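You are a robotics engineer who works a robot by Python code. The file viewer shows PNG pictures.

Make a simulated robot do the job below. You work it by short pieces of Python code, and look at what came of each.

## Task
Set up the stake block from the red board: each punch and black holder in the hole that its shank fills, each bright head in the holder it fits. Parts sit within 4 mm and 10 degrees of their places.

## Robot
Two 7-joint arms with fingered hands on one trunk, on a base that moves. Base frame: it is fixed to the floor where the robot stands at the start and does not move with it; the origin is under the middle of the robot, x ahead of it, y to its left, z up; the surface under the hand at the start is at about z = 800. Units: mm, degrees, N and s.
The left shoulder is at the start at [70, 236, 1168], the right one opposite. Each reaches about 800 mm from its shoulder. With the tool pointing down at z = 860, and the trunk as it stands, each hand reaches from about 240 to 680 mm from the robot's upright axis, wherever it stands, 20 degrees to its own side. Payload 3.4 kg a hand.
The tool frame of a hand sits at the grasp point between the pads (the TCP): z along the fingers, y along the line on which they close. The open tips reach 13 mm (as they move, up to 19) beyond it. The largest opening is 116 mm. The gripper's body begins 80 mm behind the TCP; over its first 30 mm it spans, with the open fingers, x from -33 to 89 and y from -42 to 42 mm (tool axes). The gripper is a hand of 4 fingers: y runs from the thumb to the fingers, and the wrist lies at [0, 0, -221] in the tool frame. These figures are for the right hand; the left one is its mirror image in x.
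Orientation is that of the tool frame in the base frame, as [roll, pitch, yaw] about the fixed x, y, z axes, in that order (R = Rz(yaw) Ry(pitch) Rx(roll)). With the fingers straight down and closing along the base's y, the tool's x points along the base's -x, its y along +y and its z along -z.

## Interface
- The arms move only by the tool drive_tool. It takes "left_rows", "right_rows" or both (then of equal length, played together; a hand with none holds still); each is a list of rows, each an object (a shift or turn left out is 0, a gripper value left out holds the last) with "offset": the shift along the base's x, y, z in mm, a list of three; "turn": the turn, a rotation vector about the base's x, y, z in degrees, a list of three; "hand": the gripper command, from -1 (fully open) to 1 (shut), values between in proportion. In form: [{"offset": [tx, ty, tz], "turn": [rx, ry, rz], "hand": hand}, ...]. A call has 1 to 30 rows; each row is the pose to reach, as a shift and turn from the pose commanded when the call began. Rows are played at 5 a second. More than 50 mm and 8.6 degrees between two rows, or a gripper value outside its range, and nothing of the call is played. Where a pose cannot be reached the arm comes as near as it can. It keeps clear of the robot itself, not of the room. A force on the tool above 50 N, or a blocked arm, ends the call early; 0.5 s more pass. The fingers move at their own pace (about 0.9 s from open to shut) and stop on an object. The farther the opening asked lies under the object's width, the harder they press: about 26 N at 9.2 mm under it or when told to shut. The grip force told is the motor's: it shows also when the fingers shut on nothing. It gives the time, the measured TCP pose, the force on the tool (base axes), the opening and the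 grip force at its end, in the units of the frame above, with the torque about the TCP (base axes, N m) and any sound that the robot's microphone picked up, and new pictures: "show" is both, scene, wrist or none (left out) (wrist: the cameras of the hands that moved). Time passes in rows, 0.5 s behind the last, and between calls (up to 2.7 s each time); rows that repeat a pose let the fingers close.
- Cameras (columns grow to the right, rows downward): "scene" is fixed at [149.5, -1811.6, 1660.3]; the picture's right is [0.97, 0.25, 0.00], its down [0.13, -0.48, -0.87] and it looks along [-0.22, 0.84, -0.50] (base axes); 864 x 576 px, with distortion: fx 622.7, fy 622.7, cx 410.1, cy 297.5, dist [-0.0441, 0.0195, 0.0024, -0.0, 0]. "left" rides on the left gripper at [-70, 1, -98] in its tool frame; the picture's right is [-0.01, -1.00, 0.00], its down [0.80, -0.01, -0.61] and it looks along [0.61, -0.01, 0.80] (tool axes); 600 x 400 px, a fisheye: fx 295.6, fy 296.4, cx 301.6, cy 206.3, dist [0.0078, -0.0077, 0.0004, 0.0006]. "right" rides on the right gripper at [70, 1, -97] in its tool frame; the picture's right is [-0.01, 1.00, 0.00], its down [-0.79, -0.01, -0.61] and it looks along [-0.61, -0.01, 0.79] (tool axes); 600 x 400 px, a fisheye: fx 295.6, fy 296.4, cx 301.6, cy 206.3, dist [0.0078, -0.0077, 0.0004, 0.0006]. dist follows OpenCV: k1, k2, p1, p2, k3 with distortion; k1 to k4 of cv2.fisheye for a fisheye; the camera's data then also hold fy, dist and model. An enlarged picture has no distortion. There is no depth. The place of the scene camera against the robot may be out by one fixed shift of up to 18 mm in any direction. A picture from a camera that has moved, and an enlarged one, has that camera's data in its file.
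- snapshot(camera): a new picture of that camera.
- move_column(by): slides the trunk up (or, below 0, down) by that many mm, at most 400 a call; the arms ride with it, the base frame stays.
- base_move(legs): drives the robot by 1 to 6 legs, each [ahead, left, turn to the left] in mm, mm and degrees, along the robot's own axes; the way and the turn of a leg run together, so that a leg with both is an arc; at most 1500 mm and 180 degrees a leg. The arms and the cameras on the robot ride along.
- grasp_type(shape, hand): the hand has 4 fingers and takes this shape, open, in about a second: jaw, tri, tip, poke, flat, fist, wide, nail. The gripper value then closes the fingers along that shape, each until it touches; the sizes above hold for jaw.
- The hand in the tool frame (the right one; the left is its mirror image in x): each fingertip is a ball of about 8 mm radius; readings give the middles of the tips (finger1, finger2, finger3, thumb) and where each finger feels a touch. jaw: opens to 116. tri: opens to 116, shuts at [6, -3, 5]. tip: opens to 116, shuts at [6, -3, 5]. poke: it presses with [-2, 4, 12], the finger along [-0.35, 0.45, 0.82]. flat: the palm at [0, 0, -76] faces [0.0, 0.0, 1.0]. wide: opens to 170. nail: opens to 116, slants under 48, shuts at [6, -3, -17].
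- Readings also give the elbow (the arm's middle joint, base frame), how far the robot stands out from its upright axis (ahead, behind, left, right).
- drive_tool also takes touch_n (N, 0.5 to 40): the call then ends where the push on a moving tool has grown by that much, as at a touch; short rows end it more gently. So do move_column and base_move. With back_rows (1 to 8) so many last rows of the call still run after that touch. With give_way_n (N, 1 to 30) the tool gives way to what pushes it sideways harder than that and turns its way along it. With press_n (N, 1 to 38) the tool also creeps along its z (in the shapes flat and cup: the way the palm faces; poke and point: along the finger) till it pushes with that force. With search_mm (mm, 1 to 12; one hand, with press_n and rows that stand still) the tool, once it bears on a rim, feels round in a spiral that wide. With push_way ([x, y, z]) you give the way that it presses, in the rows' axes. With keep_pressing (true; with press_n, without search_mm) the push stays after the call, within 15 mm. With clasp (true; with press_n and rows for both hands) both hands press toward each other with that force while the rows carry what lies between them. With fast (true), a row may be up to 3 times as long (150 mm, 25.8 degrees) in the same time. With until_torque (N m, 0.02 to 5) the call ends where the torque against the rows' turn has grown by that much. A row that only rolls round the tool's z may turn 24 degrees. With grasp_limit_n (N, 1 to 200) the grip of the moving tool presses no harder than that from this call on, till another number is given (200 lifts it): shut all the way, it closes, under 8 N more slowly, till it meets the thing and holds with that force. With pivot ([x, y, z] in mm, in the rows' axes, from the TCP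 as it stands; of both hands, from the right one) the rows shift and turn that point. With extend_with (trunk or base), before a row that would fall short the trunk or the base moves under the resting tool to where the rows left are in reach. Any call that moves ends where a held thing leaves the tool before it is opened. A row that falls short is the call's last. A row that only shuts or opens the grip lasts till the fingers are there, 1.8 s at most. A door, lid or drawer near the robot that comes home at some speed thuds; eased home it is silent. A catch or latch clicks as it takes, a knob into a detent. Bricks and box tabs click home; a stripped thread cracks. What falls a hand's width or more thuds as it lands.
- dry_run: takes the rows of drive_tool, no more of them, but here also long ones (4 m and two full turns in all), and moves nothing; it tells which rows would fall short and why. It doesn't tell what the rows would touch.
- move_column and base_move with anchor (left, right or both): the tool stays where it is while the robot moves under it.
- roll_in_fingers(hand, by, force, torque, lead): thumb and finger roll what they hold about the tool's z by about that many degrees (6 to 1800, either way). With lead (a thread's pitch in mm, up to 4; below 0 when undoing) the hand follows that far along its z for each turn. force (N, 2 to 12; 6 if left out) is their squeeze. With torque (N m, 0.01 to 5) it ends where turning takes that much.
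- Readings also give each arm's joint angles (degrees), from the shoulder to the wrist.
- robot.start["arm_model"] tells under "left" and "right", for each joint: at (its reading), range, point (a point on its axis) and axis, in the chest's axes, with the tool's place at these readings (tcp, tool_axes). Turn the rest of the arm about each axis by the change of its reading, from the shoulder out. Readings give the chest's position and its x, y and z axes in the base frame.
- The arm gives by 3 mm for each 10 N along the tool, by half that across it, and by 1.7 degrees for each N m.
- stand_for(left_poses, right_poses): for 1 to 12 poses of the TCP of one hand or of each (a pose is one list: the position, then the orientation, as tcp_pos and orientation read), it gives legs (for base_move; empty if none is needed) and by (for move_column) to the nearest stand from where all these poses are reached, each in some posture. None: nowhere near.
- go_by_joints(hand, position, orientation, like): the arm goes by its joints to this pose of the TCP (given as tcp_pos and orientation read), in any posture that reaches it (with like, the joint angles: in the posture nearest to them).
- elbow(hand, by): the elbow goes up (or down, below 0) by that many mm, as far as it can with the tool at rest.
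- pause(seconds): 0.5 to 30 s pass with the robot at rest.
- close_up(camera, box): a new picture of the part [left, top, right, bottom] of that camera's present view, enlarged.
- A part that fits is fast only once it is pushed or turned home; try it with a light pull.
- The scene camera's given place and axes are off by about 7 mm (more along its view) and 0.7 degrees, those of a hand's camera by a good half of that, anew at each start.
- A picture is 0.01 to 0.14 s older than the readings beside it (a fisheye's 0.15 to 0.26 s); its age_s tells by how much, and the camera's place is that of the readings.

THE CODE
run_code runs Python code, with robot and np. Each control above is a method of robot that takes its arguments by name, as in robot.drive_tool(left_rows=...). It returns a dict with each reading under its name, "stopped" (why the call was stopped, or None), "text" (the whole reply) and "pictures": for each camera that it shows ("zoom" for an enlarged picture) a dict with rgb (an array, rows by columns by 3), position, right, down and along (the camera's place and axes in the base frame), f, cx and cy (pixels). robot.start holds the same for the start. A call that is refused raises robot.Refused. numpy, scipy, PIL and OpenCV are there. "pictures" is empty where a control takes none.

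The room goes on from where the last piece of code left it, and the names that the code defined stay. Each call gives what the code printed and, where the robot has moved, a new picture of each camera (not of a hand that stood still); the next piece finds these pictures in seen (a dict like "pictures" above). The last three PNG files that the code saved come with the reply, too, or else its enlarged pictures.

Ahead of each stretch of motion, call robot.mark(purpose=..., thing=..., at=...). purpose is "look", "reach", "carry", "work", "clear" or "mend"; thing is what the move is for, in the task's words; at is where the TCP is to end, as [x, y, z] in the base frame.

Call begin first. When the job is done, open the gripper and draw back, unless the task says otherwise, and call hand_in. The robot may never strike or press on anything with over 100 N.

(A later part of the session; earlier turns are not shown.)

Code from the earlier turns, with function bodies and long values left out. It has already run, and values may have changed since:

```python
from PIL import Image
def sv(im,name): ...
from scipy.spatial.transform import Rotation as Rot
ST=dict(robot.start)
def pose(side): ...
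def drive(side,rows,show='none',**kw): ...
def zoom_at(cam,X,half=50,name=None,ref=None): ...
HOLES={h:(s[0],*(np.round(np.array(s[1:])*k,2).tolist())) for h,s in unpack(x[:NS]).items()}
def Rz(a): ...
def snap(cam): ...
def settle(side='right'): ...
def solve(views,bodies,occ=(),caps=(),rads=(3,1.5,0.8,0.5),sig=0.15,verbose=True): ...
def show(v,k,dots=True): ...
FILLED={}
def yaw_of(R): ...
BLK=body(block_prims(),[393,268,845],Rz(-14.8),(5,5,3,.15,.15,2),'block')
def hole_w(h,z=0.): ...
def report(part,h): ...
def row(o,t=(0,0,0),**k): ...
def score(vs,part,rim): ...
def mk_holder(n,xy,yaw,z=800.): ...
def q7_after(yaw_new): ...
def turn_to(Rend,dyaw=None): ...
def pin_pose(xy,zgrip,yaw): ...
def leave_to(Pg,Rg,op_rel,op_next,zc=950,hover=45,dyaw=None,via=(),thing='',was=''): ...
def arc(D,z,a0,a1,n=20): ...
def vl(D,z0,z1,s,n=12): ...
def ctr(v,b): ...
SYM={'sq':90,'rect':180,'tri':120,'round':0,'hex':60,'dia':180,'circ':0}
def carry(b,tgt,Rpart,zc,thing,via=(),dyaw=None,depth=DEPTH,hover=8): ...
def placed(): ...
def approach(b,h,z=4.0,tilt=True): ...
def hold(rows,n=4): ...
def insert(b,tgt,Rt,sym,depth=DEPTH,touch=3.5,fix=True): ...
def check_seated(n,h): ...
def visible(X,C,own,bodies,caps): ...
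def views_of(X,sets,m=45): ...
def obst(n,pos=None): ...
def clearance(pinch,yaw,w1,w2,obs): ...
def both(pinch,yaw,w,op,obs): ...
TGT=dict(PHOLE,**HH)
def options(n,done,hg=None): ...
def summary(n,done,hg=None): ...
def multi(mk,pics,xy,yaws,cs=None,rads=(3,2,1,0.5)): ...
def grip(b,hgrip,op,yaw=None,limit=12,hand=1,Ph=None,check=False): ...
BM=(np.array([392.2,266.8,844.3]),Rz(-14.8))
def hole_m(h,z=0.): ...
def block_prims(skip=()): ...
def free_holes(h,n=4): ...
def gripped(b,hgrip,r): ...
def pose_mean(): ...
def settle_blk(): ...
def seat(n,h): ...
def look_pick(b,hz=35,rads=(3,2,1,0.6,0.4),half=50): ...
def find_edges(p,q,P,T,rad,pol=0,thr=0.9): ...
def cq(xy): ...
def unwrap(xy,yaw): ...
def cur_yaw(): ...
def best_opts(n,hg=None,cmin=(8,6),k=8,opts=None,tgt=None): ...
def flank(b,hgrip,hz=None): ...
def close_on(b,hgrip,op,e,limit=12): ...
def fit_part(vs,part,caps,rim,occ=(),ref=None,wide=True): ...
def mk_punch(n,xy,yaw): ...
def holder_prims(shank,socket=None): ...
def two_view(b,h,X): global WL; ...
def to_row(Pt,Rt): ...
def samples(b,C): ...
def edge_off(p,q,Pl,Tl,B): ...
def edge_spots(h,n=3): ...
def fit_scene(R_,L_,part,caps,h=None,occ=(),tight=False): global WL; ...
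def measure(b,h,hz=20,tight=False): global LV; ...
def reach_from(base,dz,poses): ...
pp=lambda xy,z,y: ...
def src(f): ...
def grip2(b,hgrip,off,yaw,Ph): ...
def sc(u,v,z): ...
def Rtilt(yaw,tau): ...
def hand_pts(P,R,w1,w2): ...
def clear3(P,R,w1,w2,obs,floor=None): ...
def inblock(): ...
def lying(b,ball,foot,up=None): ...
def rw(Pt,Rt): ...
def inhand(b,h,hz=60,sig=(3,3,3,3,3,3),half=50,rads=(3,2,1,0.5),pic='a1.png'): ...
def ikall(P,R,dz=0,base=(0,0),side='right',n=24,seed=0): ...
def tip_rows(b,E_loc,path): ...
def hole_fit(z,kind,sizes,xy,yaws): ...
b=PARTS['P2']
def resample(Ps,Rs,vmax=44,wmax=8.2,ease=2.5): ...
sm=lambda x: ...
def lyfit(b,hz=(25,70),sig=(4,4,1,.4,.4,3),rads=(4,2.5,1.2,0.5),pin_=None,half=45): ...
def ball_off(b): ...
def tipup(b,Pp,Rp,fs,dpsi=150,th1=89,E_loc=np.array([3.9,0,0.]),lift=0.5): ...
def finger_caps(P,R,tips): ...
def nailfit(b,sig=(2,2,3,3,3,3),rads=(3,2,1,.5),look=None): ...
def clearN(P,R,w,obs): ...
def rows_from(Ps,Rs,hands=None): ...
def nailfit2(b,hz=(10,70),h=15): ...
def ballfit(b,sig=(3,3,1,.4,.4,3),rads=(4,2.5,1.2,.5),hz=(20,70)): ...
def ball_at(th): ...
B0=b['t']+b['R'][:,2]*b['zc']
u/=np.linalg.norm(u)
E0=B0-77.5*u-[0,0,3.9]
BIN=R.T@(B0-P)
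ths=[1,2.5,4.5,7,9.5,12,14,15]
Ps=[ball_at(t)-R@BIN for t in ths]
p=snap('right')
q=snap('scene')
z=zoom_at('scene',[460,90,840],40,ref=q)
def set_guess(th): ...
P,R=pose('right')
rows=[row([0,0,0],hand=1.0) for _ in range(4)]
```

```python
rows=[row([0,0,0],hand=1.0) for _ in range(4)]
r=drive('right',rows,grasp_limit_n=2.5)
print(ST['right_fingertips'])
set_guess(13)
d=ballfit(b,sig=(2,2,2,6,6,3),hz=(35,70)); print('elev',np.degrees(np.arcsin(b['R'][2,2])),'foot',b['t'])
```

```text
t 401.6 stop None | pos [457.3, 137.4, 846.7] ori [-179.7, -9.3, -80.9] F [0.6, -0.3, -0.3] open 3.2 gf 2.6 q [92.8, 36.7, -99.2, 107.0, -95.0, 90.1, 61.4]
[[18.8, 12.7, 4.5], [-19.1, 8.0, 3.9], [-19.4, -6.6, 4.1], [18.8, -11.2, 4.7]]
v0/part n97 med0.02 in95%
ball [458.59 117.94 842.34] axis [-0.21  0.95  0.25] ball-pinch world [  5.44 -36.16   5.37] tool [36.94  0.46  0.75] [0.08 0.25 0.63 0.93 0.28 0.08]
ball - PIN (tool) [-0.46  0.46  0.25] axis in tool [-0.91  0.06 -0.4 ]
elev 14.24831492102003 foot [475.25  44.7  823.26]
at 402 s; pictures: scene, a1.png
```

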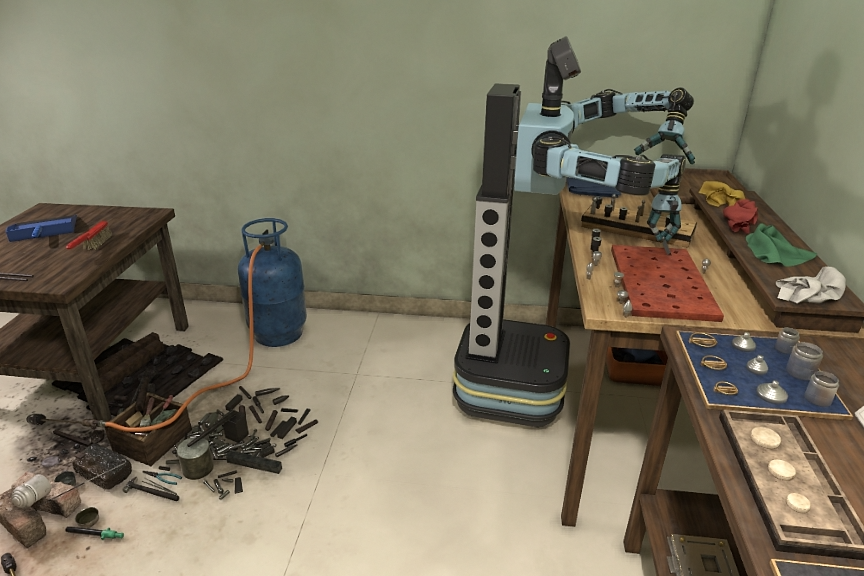

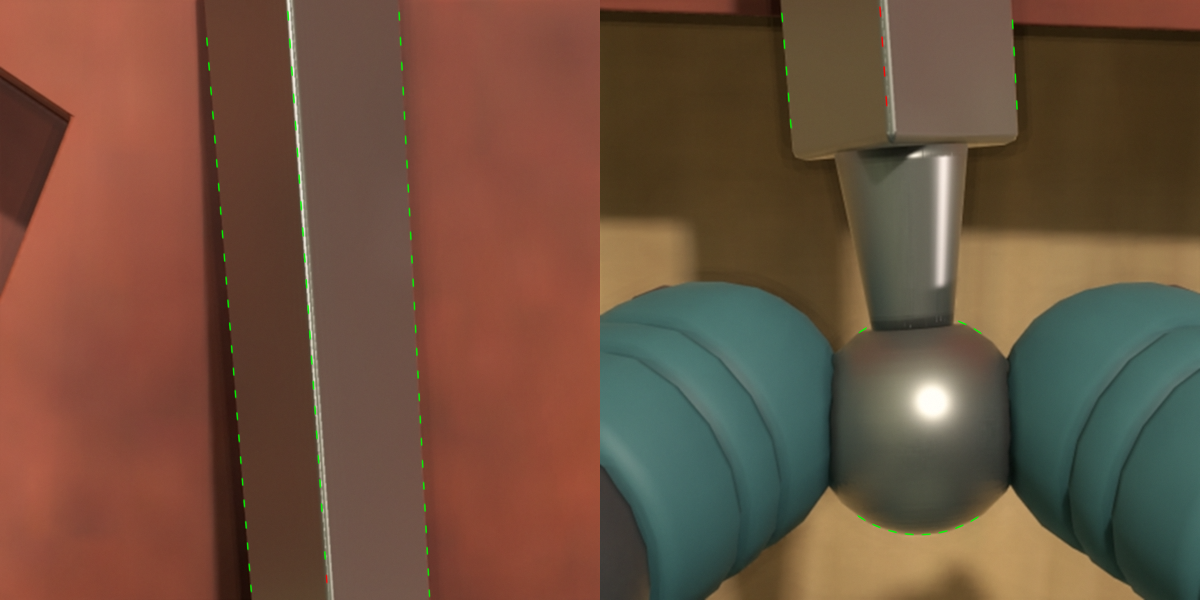

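```python
P,R=pose('right'); Bc=b['t']+b['R'][:,2]*b['zc']; BIN=R.T@(Bc-P)
u=b['R'][:,2].copy(); u[2]=0; u/=np.linalg.norm(u); th0=np.degrees(np.arcsin(b['R'][2,2]))
E0=np.zeros(3); E0=Bc-ball_at(th0); print(E0,BIN)
def arc(th_a,th_b,tau_a,tau_b,n):
    s=[sm((k+1)/n) for k in range(n)]
    Rs=[Rtilt(YW,tau_a+(tau_b-tau_a)*x) for x in s]
    Ps=[ball_at(th_a+(th_b-th_a)*x)-r_@BIN for x,r_ in zip(s,Rs)]
    return Ps,Rs
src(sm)
YW=-80.9
print(Rot.from_matrix(Rtilt(YW,9.3)@R.T).as_rotvec(degrees=True))
Ps,Rs=arc(th0,40,9.3,-3,12)
rows=hold(rows_from(Ps,Rs),2); print(np.round([r_['offset'] for r_ in rows],1))
print(robot.dry_run(right_rows=rows)['text'][:200])
```

```text
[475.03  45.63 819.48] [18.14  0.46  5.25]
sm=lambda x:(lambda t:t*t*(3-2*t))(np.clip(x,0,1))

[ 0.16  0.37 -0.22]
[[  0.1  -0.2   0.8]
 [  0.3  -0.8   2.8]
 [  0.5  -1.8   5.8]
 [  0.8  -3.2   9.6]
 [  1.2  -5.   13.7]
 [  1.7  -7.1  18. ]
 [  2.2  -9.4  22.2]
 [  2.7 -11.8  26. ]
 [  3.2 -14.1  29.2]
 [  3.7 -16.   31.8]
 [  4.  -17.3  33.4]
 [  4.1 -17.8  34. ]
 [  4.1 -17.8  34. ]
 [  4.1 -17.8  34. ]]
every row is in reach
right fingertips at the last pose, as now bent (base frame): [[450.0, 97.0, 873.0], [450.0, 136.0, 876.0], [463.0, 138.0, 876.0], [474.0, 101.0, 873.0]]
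at 402 s; pictures: scene
```

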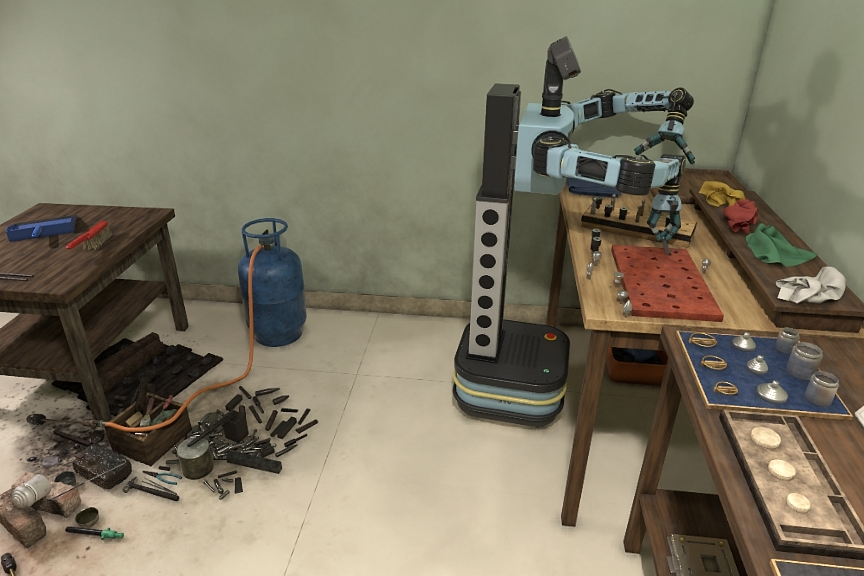

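```python
u=-np.array([np.cos(np.radians(YW)),np.sin(np.radians(YW)),0])
E0=np.zeros(3); E0=Bc-ball_at(th0)
Ps,Rs=arc(th0,40,9.3,-3,12)
rows=hold(rows_from(Ps,Rs),2)
robot.mark(purpose='mend',thing='triangular punch',at=[float(x) for x in Ps[-1]])
r=drive('right',rows); print(ST['right_fingertips'])
def guess_rot(th):
    settle(); P,R=pose('right'); Bc=P+R@BIN; el=np.degrees(np.arcsin(b['R'][2,2]))
    ax=np.cross(u,[0,0,1.]); b['R']=Rot.from_rotvec(ax*(th-el),degrees=True).as_matrix()@b['R']; b['t']=Bc-b['R'][:,2]*b['zc']
guess_rot(40)
d=ballfit(b,sig=(2,2,2,6,6,3),hz=(20,70)); print('elev',np.degrees(np.arcsin(b['R'][2,2])),'foot',b['t'])
q=snap('scene'); z=zoom_at('scene',[460,90,850],40,ref=q); Image.fromarray(z['rgb']).save('s.png')
```

```text
t 404.5 stop None | pos [459.1, 118.2, 879.9] ori [179.7, 2.9, -80.9] F [0.0, 0.3, -1.1] open 3.1 gf 3.1 q [92.8, 47.7, -93.0, 108.6, -86.6, 86.4, 51.5]
[[18.8, 12.7, 4.5], [-19.1, 8.0, 3.9], [-19.4, -6.6, 4.1], [18.8, -11.2, 4.7]]
v0/part n113 med0.02 in96%
ball [461.18  98.98 872.9 ] axis [-0.17  0.75  0.65] ball-pinch world [  5.18 -35.92  -2.95] tool [36.38  0.73  1.13] [0.07 0.28 0.42 0.35 0.15 0.11]
ball - PIN (tool) [-1.02  0.73  0.63] axis in tool [-0.79  0.04 -0.61]
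elev 40.22099018341594 foot [474.07  41.22 822.86]
at 405 s; pictures: scene, right, a1.png, s.png
```

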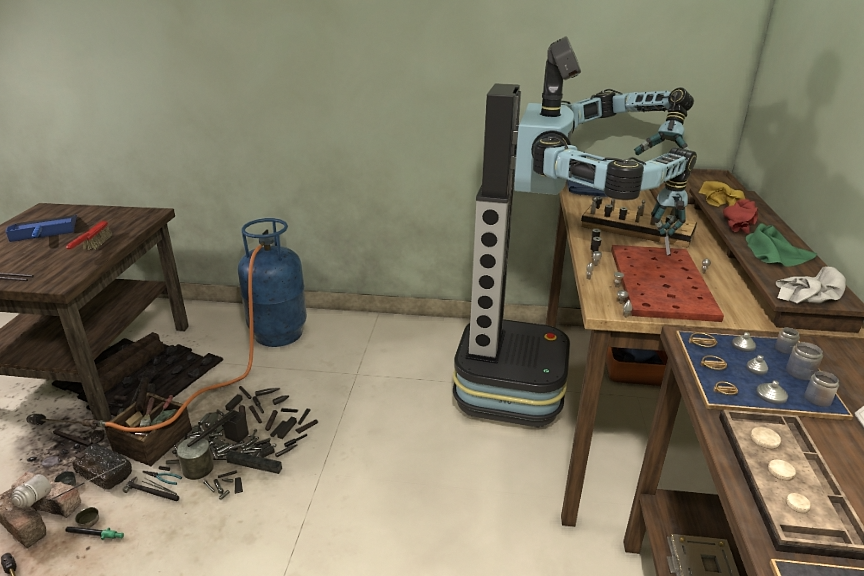

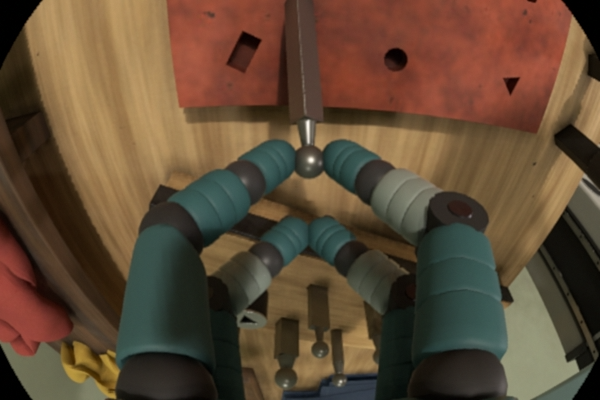

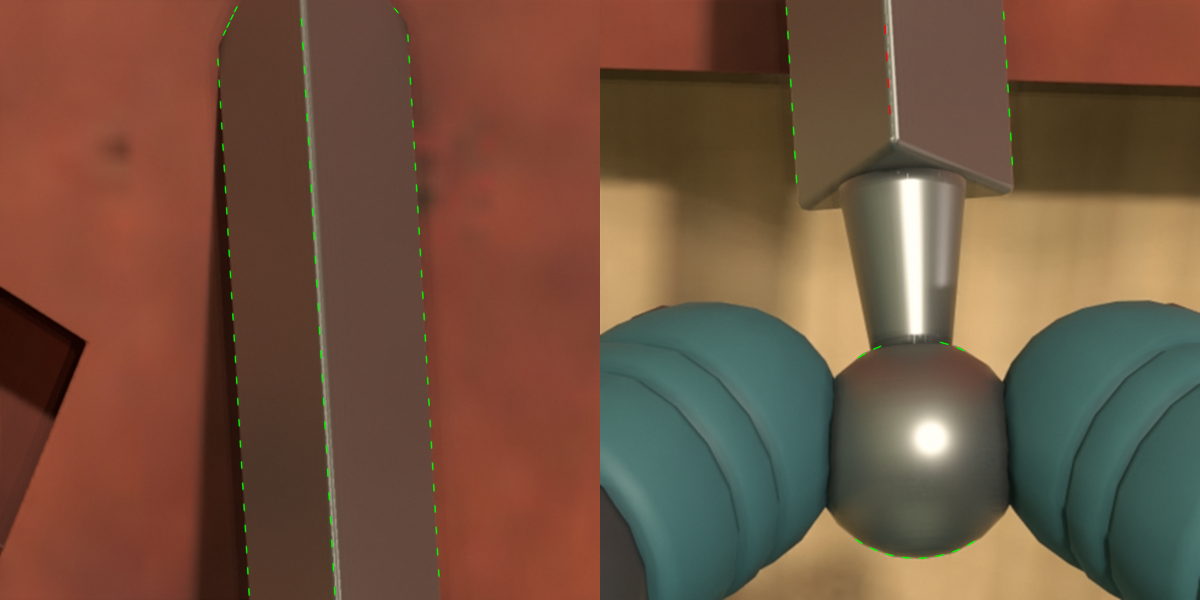

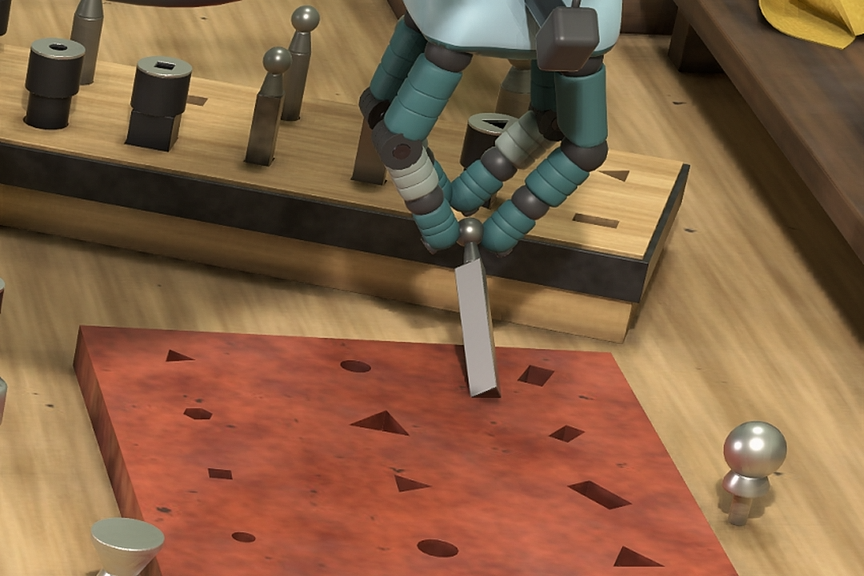

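```python
P,R=pose('right'); Bc=b['t']+b['R'][:,2]*b['zc']; BIN=R.T@(Bc-P); th0=np.degrees(np.arcsin(b['R'][2,2]))
E0=np.zeros(3); E0=Bc-ball_at(th0); print(E0)
E0[2]=819.6
Ps,Rs=arc(th0,65,-2.9,-8,12)
rows=hold(rows_from(Ps,Rs),2)
for r_ in rows: r_['hand']=1.0
print(robot.dry_run(right_rows=rows)['text'][:100])
robot.mark(purpose='mend',thing='triangular punch',at=[float(x) for x in Ps[-1]])
r=drive('right',rows,grasp_limit_n=2.0); print(ST['right_fingertips'])
guess_rot(60)
d=ballfit(b,sig=(2,2,2,8,8,3),hz=(20,70),rads=(6,4,2.5,1.2,.5)); print('elev',np.degrees(np.arcsin(b['R'][2,2])),'foot',b['t'])
q=snap('scene'); z=zoom_at('scene',[460,90,860],40,ref=q); Image.fromarray(z['rgb']).save('s.png')
```

```text
[470.14  43.03 819.88]
every row is in reach
right fingertips at the last pose, as now bent (base frame): [[453.0, 70.0, 89
t 407.4 stop None | pos [462.5, 89.4, 899.4] ori [179.8, 7.8, -81.3] F [0.3, 0.8, -0.4] open 3.5 gf 2.3 q [93.0, 54.6, -89.9, 108.3, -82.1, 86.3, 44.9]
[[18.8, 12.7, 4.5], [-19.1, 8.0, 3.9], [-19.4, -6.6, 4.1], [18.8, -11.2, 4.7]]
v0/part n159 med0.02 in100%
ball [463.12  72.73 891.64] axis [-0.08  0.46  0.89] ball-pinch world [  4.57 -35.13  -5.51] tool [35.83  0.88  0.65] [0.06 0.24 0.31 0.19 0.08 0.12]
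ball - PIN (tool) [-1.57  0.88  0.15] axis in tool [-0.58  0.01 -0.82]
elev 62.41561659526558 foot [469.68  37.45 822.95]
at 407 s; pictures: scene, right, a1.png, s.png
```

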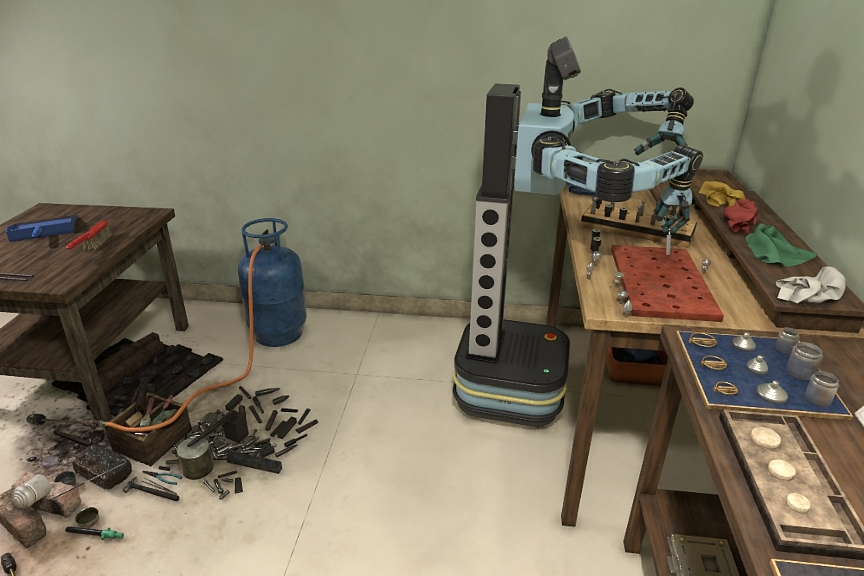

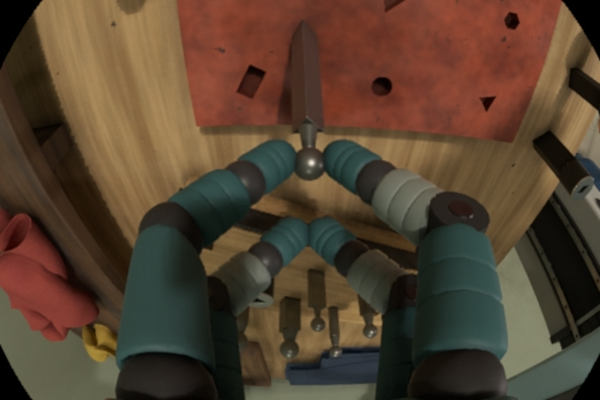

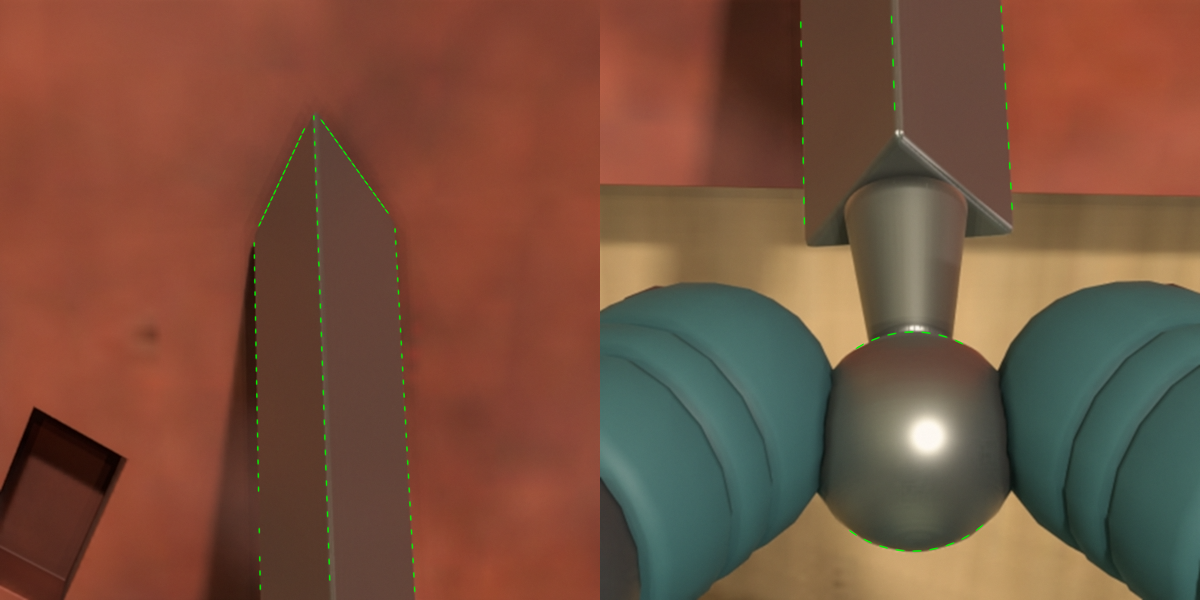

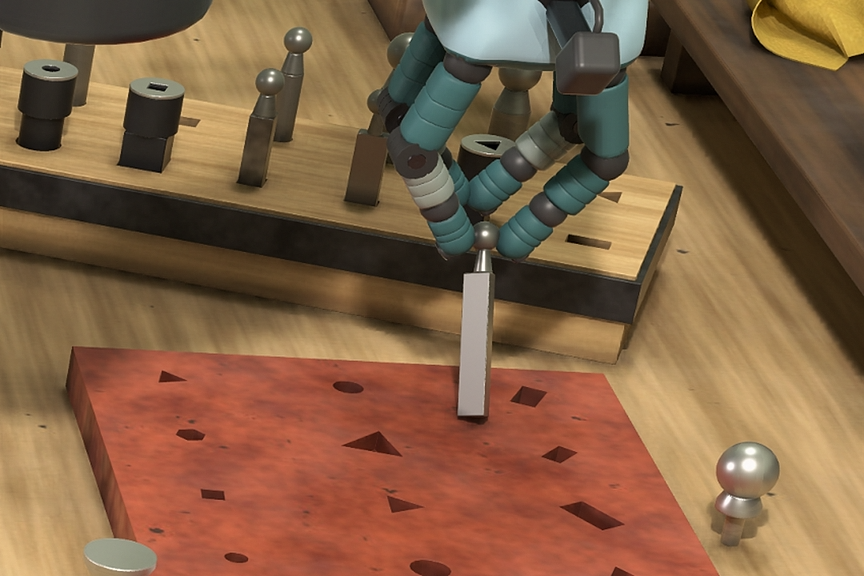

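```python
P,R=pose('right'); Bc=b['t']+b['R'][:,2]*b['zc']; BIN=R.T@(Bc-P)
b['inh']=(R.T@(b['t']-P),R.T@b['R']); print(b['inh'])
print(HOLES['B6'], SYM[HOLES['B6'][0]], hole_w('B6'))
BLK['t'],BLK['R']=BM[0].copy(),BM[1].copy()
dR0=Rot.align_vectors([[0,0,1]],[b['R'][:,2]])[0]; print(dR0.as_rotvec(degrees=True))
Rp=dR0.as_matrix()@b['R']; print('part yaw in block',yaw_of(BLK['R'].T@Rp))
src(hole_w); print(TGT.get('P2'))
print(b['prims'])
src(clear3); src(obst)
```

```text
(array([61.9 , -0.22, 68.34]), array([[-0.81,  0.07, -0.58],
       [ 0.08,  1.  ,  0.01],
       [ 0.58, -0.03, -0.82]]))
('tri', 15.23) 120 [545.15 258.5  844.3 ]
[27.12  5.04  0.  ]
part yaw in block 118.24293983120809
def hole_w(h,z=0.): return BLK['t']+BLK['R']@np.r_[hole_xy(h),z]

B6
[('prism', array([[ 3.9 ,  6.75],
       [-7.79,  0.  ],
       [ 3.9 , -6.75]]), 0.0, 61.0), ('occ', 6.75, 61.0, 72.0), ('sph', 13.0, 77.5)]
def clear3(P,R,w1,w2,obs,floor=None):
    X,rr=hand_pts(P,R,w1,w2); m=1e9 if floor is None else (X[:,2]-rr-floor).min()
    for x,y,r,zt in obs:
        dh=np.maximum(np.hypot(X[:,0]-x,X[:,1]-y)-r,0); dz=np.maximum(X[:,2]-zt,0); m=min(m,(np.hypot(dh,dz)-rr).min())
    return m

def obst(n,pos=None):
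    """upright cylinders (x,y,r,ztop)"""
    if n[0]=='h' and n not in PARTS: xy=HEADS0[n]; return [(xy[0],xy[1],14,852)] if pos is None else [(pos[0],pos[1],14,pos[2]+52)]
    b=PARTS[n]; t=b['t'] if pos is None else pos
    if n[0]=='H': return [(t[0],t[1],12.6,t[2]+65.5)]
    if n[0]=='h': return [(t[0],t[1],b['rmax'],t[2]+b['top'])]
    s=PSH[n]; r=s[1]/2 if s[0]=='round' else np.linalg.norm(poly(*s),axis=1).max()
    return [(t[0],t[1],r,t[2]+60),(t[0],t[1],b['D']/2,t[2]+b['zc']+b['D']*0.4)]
at 407 s; pictures: none, as the robot has not moved
```

```python
r=drive('right',[row([0,0,0],hand=1.0) for _ in range(3)],grasp_limit_n=7); print(ST['right_fingertips'])
guess_rot(62.4)
d=ballfit(b,sig=(2,2,2,8,8,3),hz=(20,70)); print('elev',np.degrees(np.arcsin(b['R'][2,2])),'foot',b['t'])
```

```text
t 408.1 stop None | pos [462.6, 89.6, 900.3] ori [179.7, 8.3, -81.3] F [0.6, 0.0, 0.2] open 4.1 gf 6.8 q [92.9, 54.8, -89.8, 108.1, -81.7, 86.2, 44.5]
[[18.8, 12.7, 4.5], [-18.8, 6.8, 3.6], [-19.4, -6.6, 4.1], [18.9, -9.6, 5.2]]
v0/part n161 med0.02 in100%
ball [463.6   71.56 893.04] axis [-0.09  0.44  0.89] ball-pinch world [  4.37 -35.07  -5.15] tool [35.7   1.1   0.01] [0.06 0.25 0.31 0.19 0.08 0.12]
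ball - PIN (tool) [-1.7   1.1  -0.49] axis in tool [-0.57  0.03 -0.82]
elev 63.129922040705914 foot [470.82  37.28 823.9 ]
at 408 s; pictures: scene, a1.png
```

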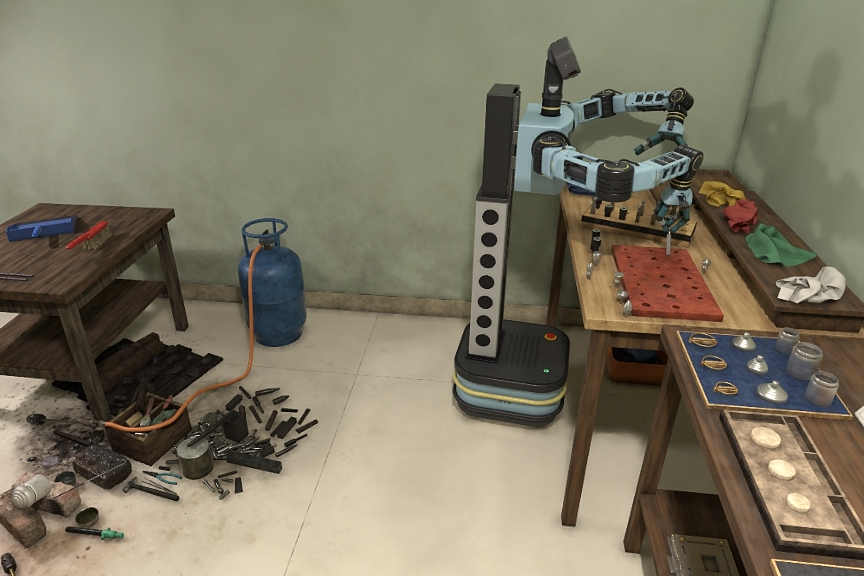

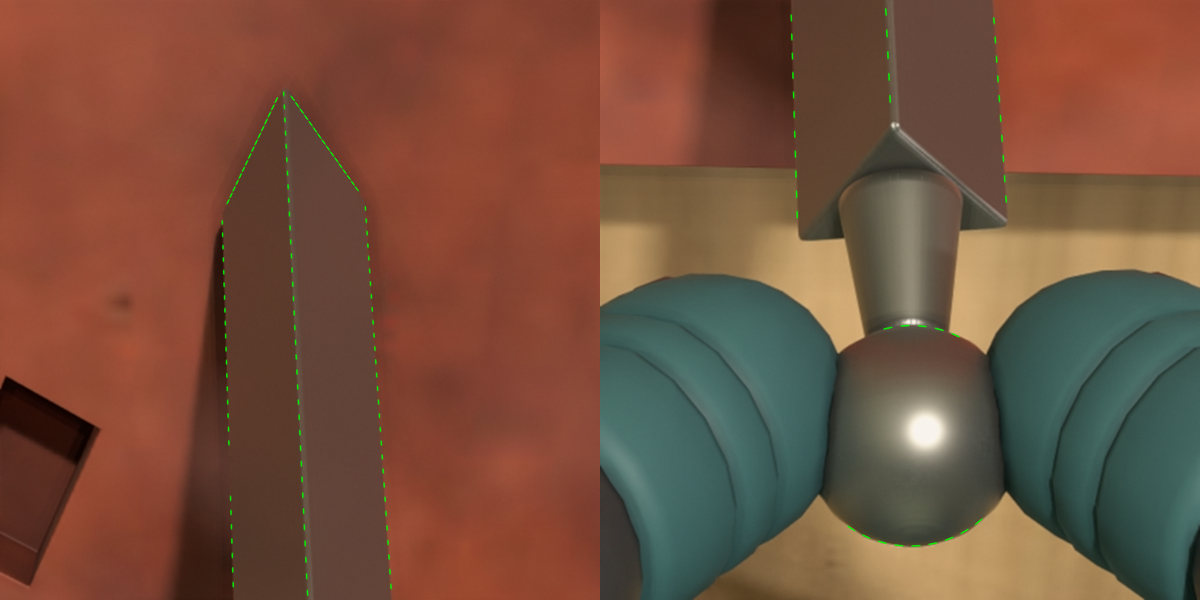

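```python
P,R=pose('right'); Bc=b['t']+b['R'][:,2]*b['zc']; BIN=R.T@(Bc-P)
b['inh']=(R.T@(b['t']-P),R.T@b['R'])
Rpart=BLK['R']@Rz(120); Rh=Rpart@b['inh'][1].T
rv=Rot.from_matrix(Rh@R.T).as_rotvec(degrees=True); print(rv, Rot.from_matrix(Rh).as_euler('xyz',degrees=True))
n=20; B1=np.array([505,125,849+77.5])
Ps=[];Rs=[]
for k in range(1,n+1):
    s=sm(k/n); s2=sm(k/n*1.15); sz=sm(k/n*1.25)
    r_=Rot.from_rotvec(rv*s2,degrees=True).as_matrix()@R
    Bk=Bc+(B1-Bc)*[s,s,sz]; Ps.append(Bk-r_@BIN); Rs.append(r_)
print(np.round([p+r_@b['inh'][0] for p,r_ in zip(Ps,Rs)],1))
rows=hold(rows_from(Ps,Rs),3)
print(robot.dry_run(right_rows=rows)['text'][:200])
# final poses
for z in (10,-28):
    Pf=hole_w('B6',z)-Rh@b['inh'][0]
    print(Pf,robot.dry_run(right_rows=rows_from(Ps+[Pf],Rs+[Rh]))['text'][:100])
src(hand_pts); print(FILLED)
obs=[o for h,nm in FILLED.items() if nm!='P2' for o in obst(nm)]
for w in (13,30,40): print(w,clear3(Pf,Rh,w,0 if w==13 else w,obs))
```

```text
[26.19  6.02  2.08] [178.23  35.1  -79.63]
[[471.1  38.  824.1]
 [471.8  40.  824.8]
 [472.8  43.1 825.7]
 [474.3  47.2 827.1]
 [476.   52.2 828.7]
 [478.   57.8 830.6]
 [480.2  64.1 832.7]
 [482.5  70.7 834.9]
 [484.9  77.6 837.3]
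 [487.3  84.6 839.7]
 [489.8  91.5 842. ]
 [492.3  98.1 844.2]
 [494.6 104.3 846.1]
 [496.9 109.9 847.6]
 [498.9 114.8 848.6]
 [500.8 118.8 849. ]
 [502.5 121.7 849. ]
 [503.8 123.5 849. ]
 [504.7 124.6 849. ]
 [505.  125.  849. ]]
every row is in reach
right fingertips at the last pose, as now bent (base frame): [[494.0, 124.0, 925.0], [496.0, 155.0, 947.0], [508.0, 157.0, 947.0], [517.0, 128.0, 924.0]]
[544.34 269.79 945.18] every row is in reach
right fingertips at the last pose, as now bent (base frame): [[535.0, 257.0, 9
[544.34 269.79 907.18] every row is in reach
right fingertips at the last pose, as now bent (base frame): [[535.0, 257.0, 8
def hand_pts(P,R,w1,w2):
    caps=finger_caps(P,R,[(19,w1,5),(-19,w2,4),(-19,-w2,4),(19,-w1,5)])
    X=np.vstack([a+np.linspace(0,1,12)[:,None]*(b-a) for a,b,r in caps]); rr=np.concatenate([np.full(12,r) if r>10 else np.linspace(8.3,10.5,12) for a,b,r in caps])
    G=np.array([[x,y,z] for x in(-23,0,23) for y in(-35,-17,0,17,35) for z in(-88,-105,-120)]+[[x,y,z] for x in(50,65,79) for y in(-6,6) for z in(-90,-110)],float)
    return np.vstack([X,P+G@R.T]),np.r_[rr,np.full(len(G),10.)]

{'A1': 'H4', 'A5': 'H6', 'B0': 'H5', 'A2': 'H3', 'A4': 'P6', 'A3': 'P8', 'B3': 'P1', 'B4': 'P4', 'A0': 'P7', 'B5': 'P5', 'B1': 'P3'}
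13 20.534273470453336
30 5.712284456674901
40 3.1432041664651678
at 408 s; pictures: scene
```

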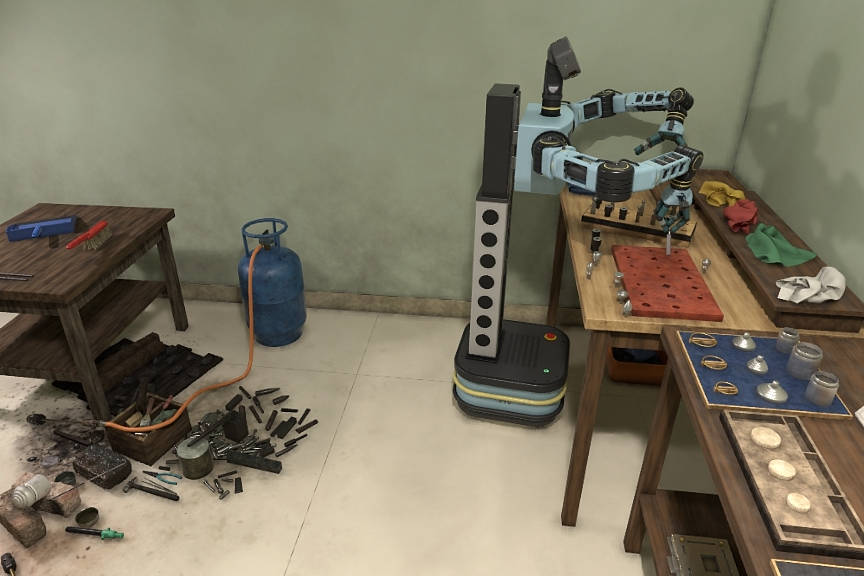

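```python
n=12; B1=np.array([478,78,833+77.5])
Ps=[];Rs=[]
for k in range(1,n+1):
    s=sm(k/n); sz=sm(k/n*1.25)
    r_=Rot.from_rotvec(rv*s,degrees=True).as_matrix()@R
    Bk=Bc+(B1-Bc)*[s,s,sz]; Ps.append(Bk-r_@BIN); Rs.append(r_)
print(np.round([p+r_@b['inh'][0] for p,r_ in zip(Ps,Rs)],1))
rows=hold(rows_from(Ps,Rs),2)
robot.mark(purpose='carry',thing='triangular punch',at=[float(x) for x in Pf])
r=drive('right',rows); print(ST['right_fingertips'])
def from_hand(b):
    settle(); P,R=pose('right'); b['t'],b['R']=P+R@b['inh'][0],R@b['inh'][1]
from_hand(b)
d=ballfit(b,sig=(2,2,2,4,4,3),hz=(20,70)); print('elev',np.degrees(np.arcsin(b['R'][2,2])),'foot',b['t'])
```

```text
[[471.   38.  824.1]
 [471.4  40.1 824.7]
 [472.1  43.4 825.6]
 [472.9  47.4 826.7]
 [473.8  52.1 828.1]
 [474.7  57.2 829.6]
 [475.5  62.3 831.1]
 [476.3  67.2 832.3]
 [477.   71.5 833. ]
 [477.5  74.9 833. ]
 [477.9  77.2 833. ]
 [478.   78.  833. ]]
t 411.0 stop None | pos [478.3, 91.0, 923.4] ori [178.2, 35.2, -79.8] F [0.4, 0.0, -0.9] open 4.1 gf 7.4 q [84.4, 60.2, -81.8, 95.9, -59.8, 80.4, 22.8]
[[18.8, 12.7, 4.5], [-18.8, 6.8, 3.6], [-19.4, -6.6, 4.1], [18.9, -9.6, 5.2]]
v0/part n162 med0.05 in100%
ball [479.72  78.33 910.19] axis [-0.02  0.05  1.  ] ball-pinch world [  4.23 -28.93 -20.58] tool [35.74  1.1   0.06] [0.1  0.37 0.18 0.21 0.06 0.15]
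ball - PIN (tool) [-1.66  1.1  -0.44] axis in tool [-0.62  0.03 -0.79]
elev 87.04666767844719 foot [481.02  74.56 832.79]
at 411 s; pictures: scene, right, a1.png
```

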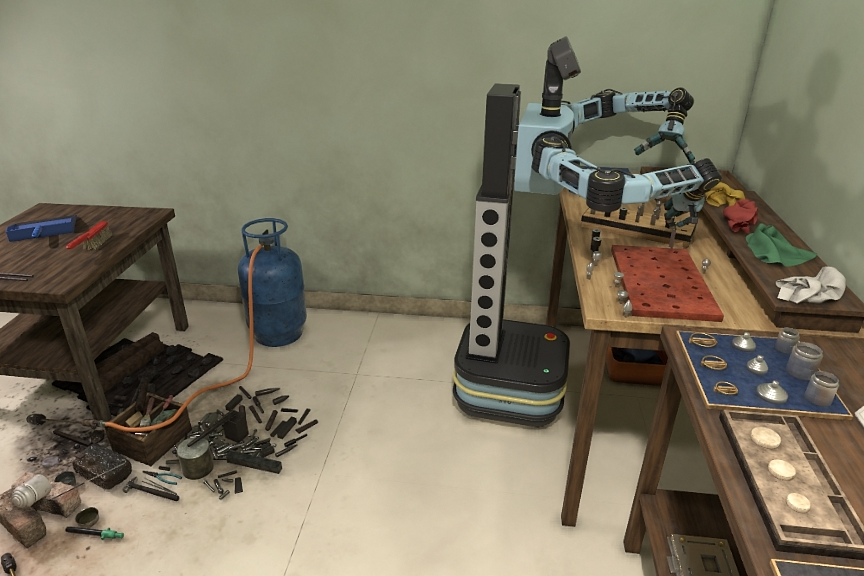

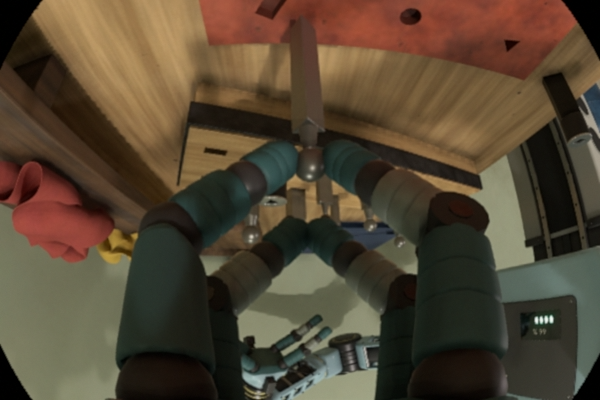

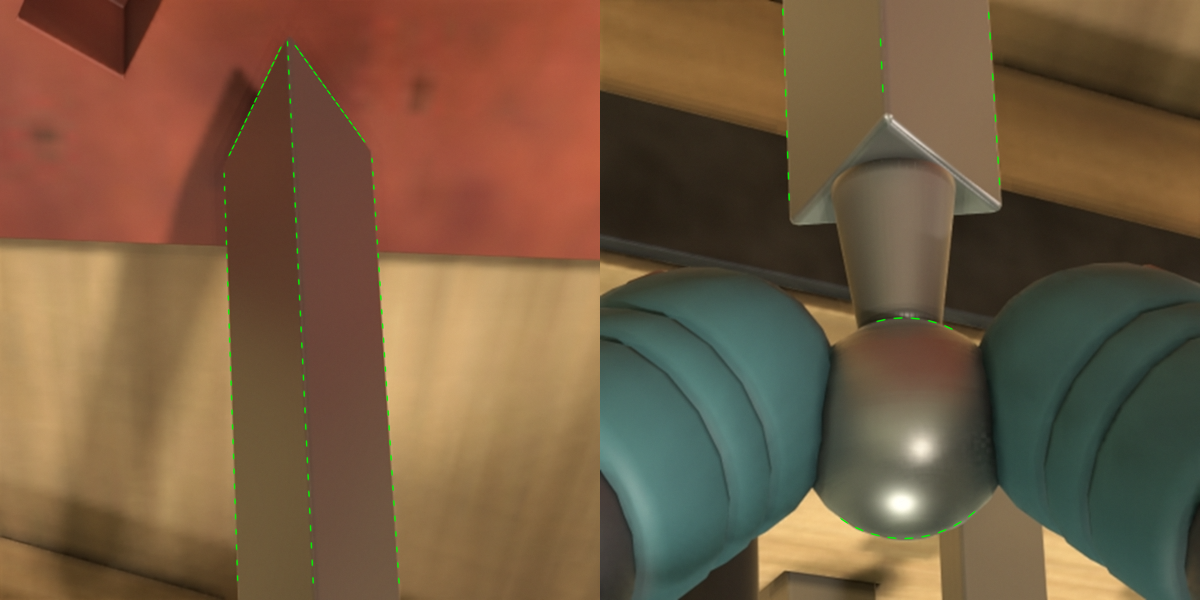

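```python
print(ST['right_elbow'])
P,R=pose('right'); b['inh']=(R.T@(b['t']-P),R.T@b['R'])
Rh=Rpart@b['inh'][1].T; Ph=hole_w('B6',10)-Rh@b['inh'][0]
rv=Rot.from_matrix(Rh@R.T).as_rotvec(degrees=True); print(rv,Ph)
n=26; Ps=[];Rs=[]
F0=b['t'].copy(); F1=hole_w('B6',10)
for k in range(1,n+1):
    s=sm(k/n); r_=Rot.from_rotvec(rv*sm(k/n*1.5),degrees=True).as_matrix()@R
    Fk=F0+(F1-F0)*[sm(k/n*1.15),s,0]; Fk[2]=F0[2]+(F1[2]+3-F0[2])*sm(k/n*2.6)-3*sm((k/n-0.75)*4)
    Ps.append(Fk-r_@b['inh'][0]); Rs.append(r_)
print(np.round([p+r_@b['inh'][0] for p,r_ in zip(Ps,Rs)],1))
rows=hold(rows_from(Ps,Rs),4)
t_=robot.dry_run(right_rows=rows)['text']; print(t_[:300])
```

```text
[241.9, -183.0, 1088.2]
[2.79 0.97 0.04] [544.52 269.11 945.8 ]
[[481.4  75.4 833.5]
 [482.4  77.7 835.3]
 [484.1  81.3 838.1]
 [486.3  86.3 841.4]
 [489.   92.3 845. ]
 [492.2  99.4 848.7]
 [495.7 107.4 852. ]
 [499.4 116.1 854.8]
 [503.4 125.4 856.6]
 [507.6 135.3 857.3]
 [511.8 145.5 857.3]
 [516.  155.9 857.3]
 [520.2 166.5 857.3]
 [524.3 177.1 857.3]
 [528.3 187.6 857.3]
 [531.9 197.8 857.3]
 [535.3 207.6 857.3]
 [538.2 217.  857.3]
 [540.8 225.7 857.3]
 [542.8 233.6 857.2]
 [544.2 240.7 856.9]
 [545.  246.8 856.3]
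 [545.2 251.7 855.6]
 [545.2 255.4 855. ]
 [545.2 257.7 854.5]
 [545.2 258.5 854.3]]
every row is in reach
right fingertips at the last pose, as now bent (base frame): [[533.0, 257.0, 930.0], [535.0, 287.0, 954.0], [547.0, 289.0, 954.0], [555.0, 261.0, 930.0]]
at 411 s; pictures: scene
```

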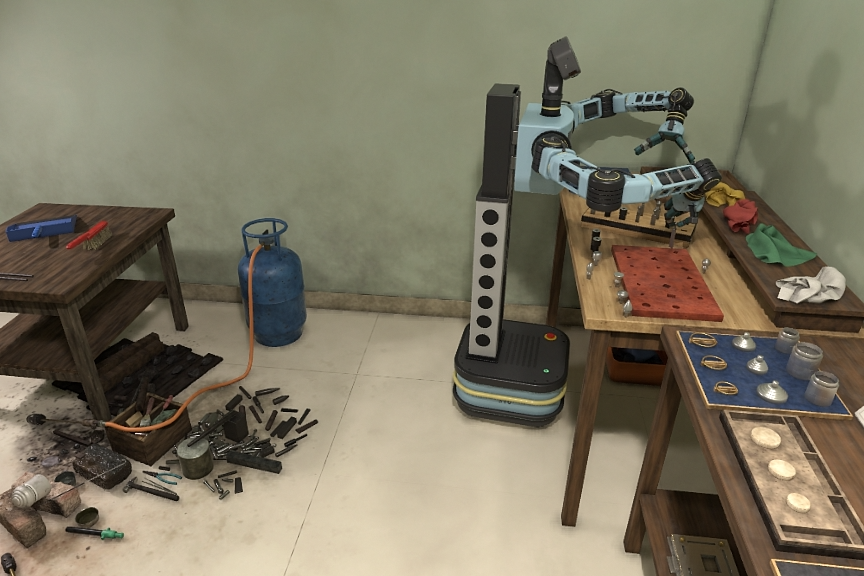

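```python
robot.mark(purpose='carry',thing='triangular punch',at=[float(x) for x in Pf])
r=drive('right',rows); print(ST['right_fingertips'])
from_hand(b)
d=ballfit(b,sig=(2,2,2,4,4,3),hz=(20,70)); print('elev',np.degrees(np.arcsin(b['R'][2,2])),'foot',b['t'])
P,R=pose('right'); b['inh']=(R.T@(b['t']-P),R.T@b['R'])
e=measure(b,'B6')
```

```text
t 417.8 stop None | pos [544.1, 270.0, 944.9] ori [177.8, 37.7, -80.2] F [-0.6, 0.1, -0.4] open 4.1 gf 7.0 q [89.1, 26.3, -84.0, 71.7, -60.0, 75.3, 31.7]
[[18.8, 12.7, 4.5], [-18.8, 6.8, 3.6], [-19.4, -6.6, 4.1], [18.9, -9.6, 5.2]]
v0/part n159 med0.03 in99%
ball [543.67 258.97 931.36] axis [-0.    0.02  1.  ] ball-pinch world [  3.76 -27.53 -22.03] tool [35.44  1.08  0.48] [0.1  0.38 0.16 0.21 0.06 0.14]
ball - PIN (tool) [-1.96  1.08 -0.02] axis in tool [-0.63  0.03 -0.78]
elev 89.00185338090336 foot [543.84 257.63 853.87]
scores [182, 184, 168, 172, 176, 182, 156, 157, 171, 172, 179, 174, 169, 172, 165, 194]
v0/block n112 med0.03 in100% | v0/part n143 med0.03 in100% | v1/block n106 med0.04 in100% | v1/part n75 med0.06 in99%
foot-hole (block axes) [-1.19  0.41  9.71] tilt [-0.33  1.04] yaw 120.0 sd [0.03 0.11 0.07 0.11 0.04 0.14] | block [392.   265.68 844.05] -14.98
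in hand [65.13 -0.91 65.33] lean [-35.8    1.47]
at 418 s; pictures: scene, right, a1.png
```

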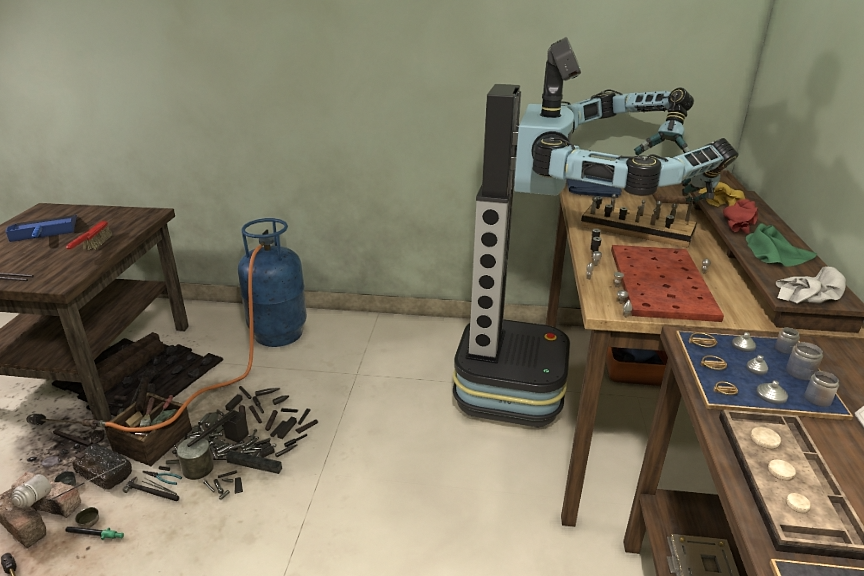

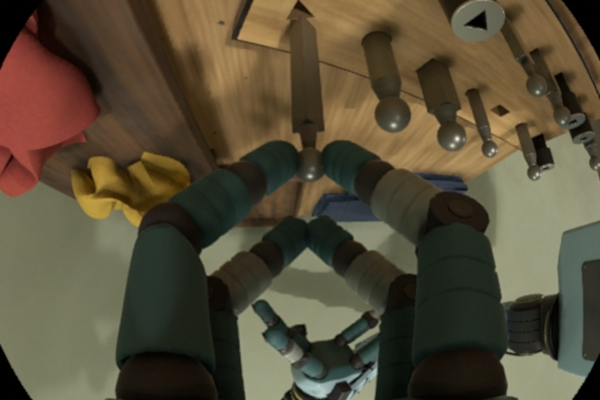

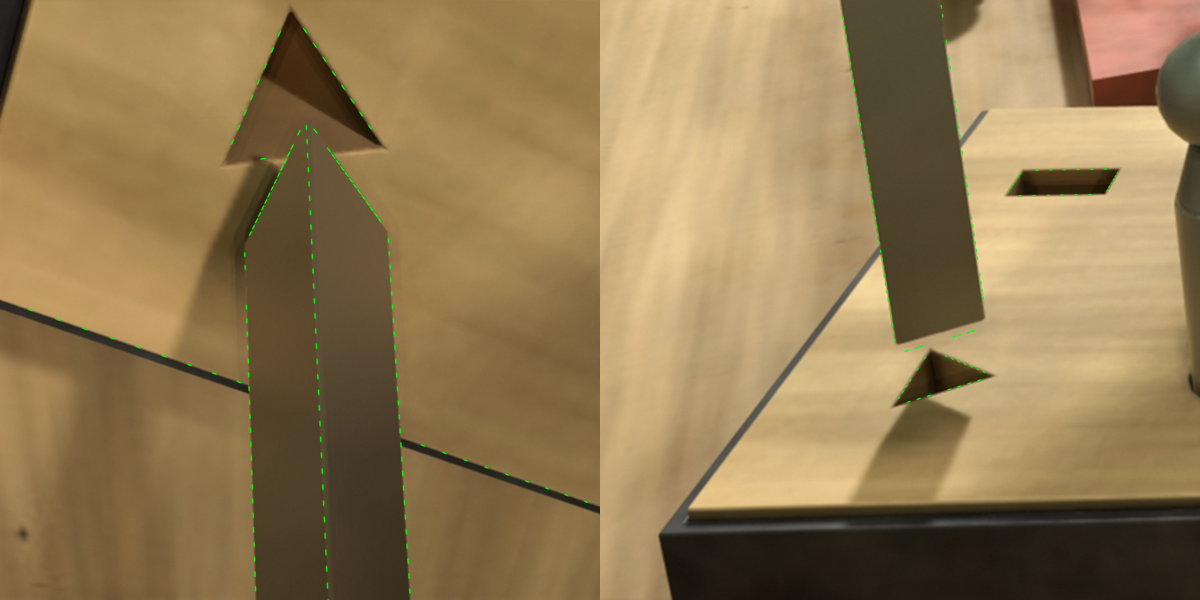

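```python
vR,vL=LV; P,R=pose('right'); caps=finger_caps(P,R,ST['right_fingertips'])
t_sv,R_sv=b['t'].copy(),b['R'].copy()
ray=vR['q'][0]['position']-b['t']; ray/=np.linalg.norm(ray); print(ray)
b['t']=b['t']+1.2*ray; b['sig']=np.array([2,2,2,2,2,2.]); vL['sig']=None
solve([vR,vL],[b],occ=placed(),caps=caps,rads=(0.8,0.5,0.3)); report(b,'B6')
sv(np.hstack([show(vR,0),show(vL,0)[::-1,::-1]]),'a1.png'); sv(np.hstack([show(vR,1),show(vL,1)[::-1,::-1]]),'a2.png')
```

```text
[ 0.15 -0.63  0.76]
v0/part n129 med0.06 in100% | v1/part n95 med0.08 in100%
foot-hole (block axes) [-0.81 -0.28 10.62] tilt [0.05 0.25] yaw 120.1 sd [0.02 0.07 0.04 0.11 0.05 0.14] | block [392.   265.68 844.05] -14.98
at 418 s; pictures: a1.png, a2.png
```

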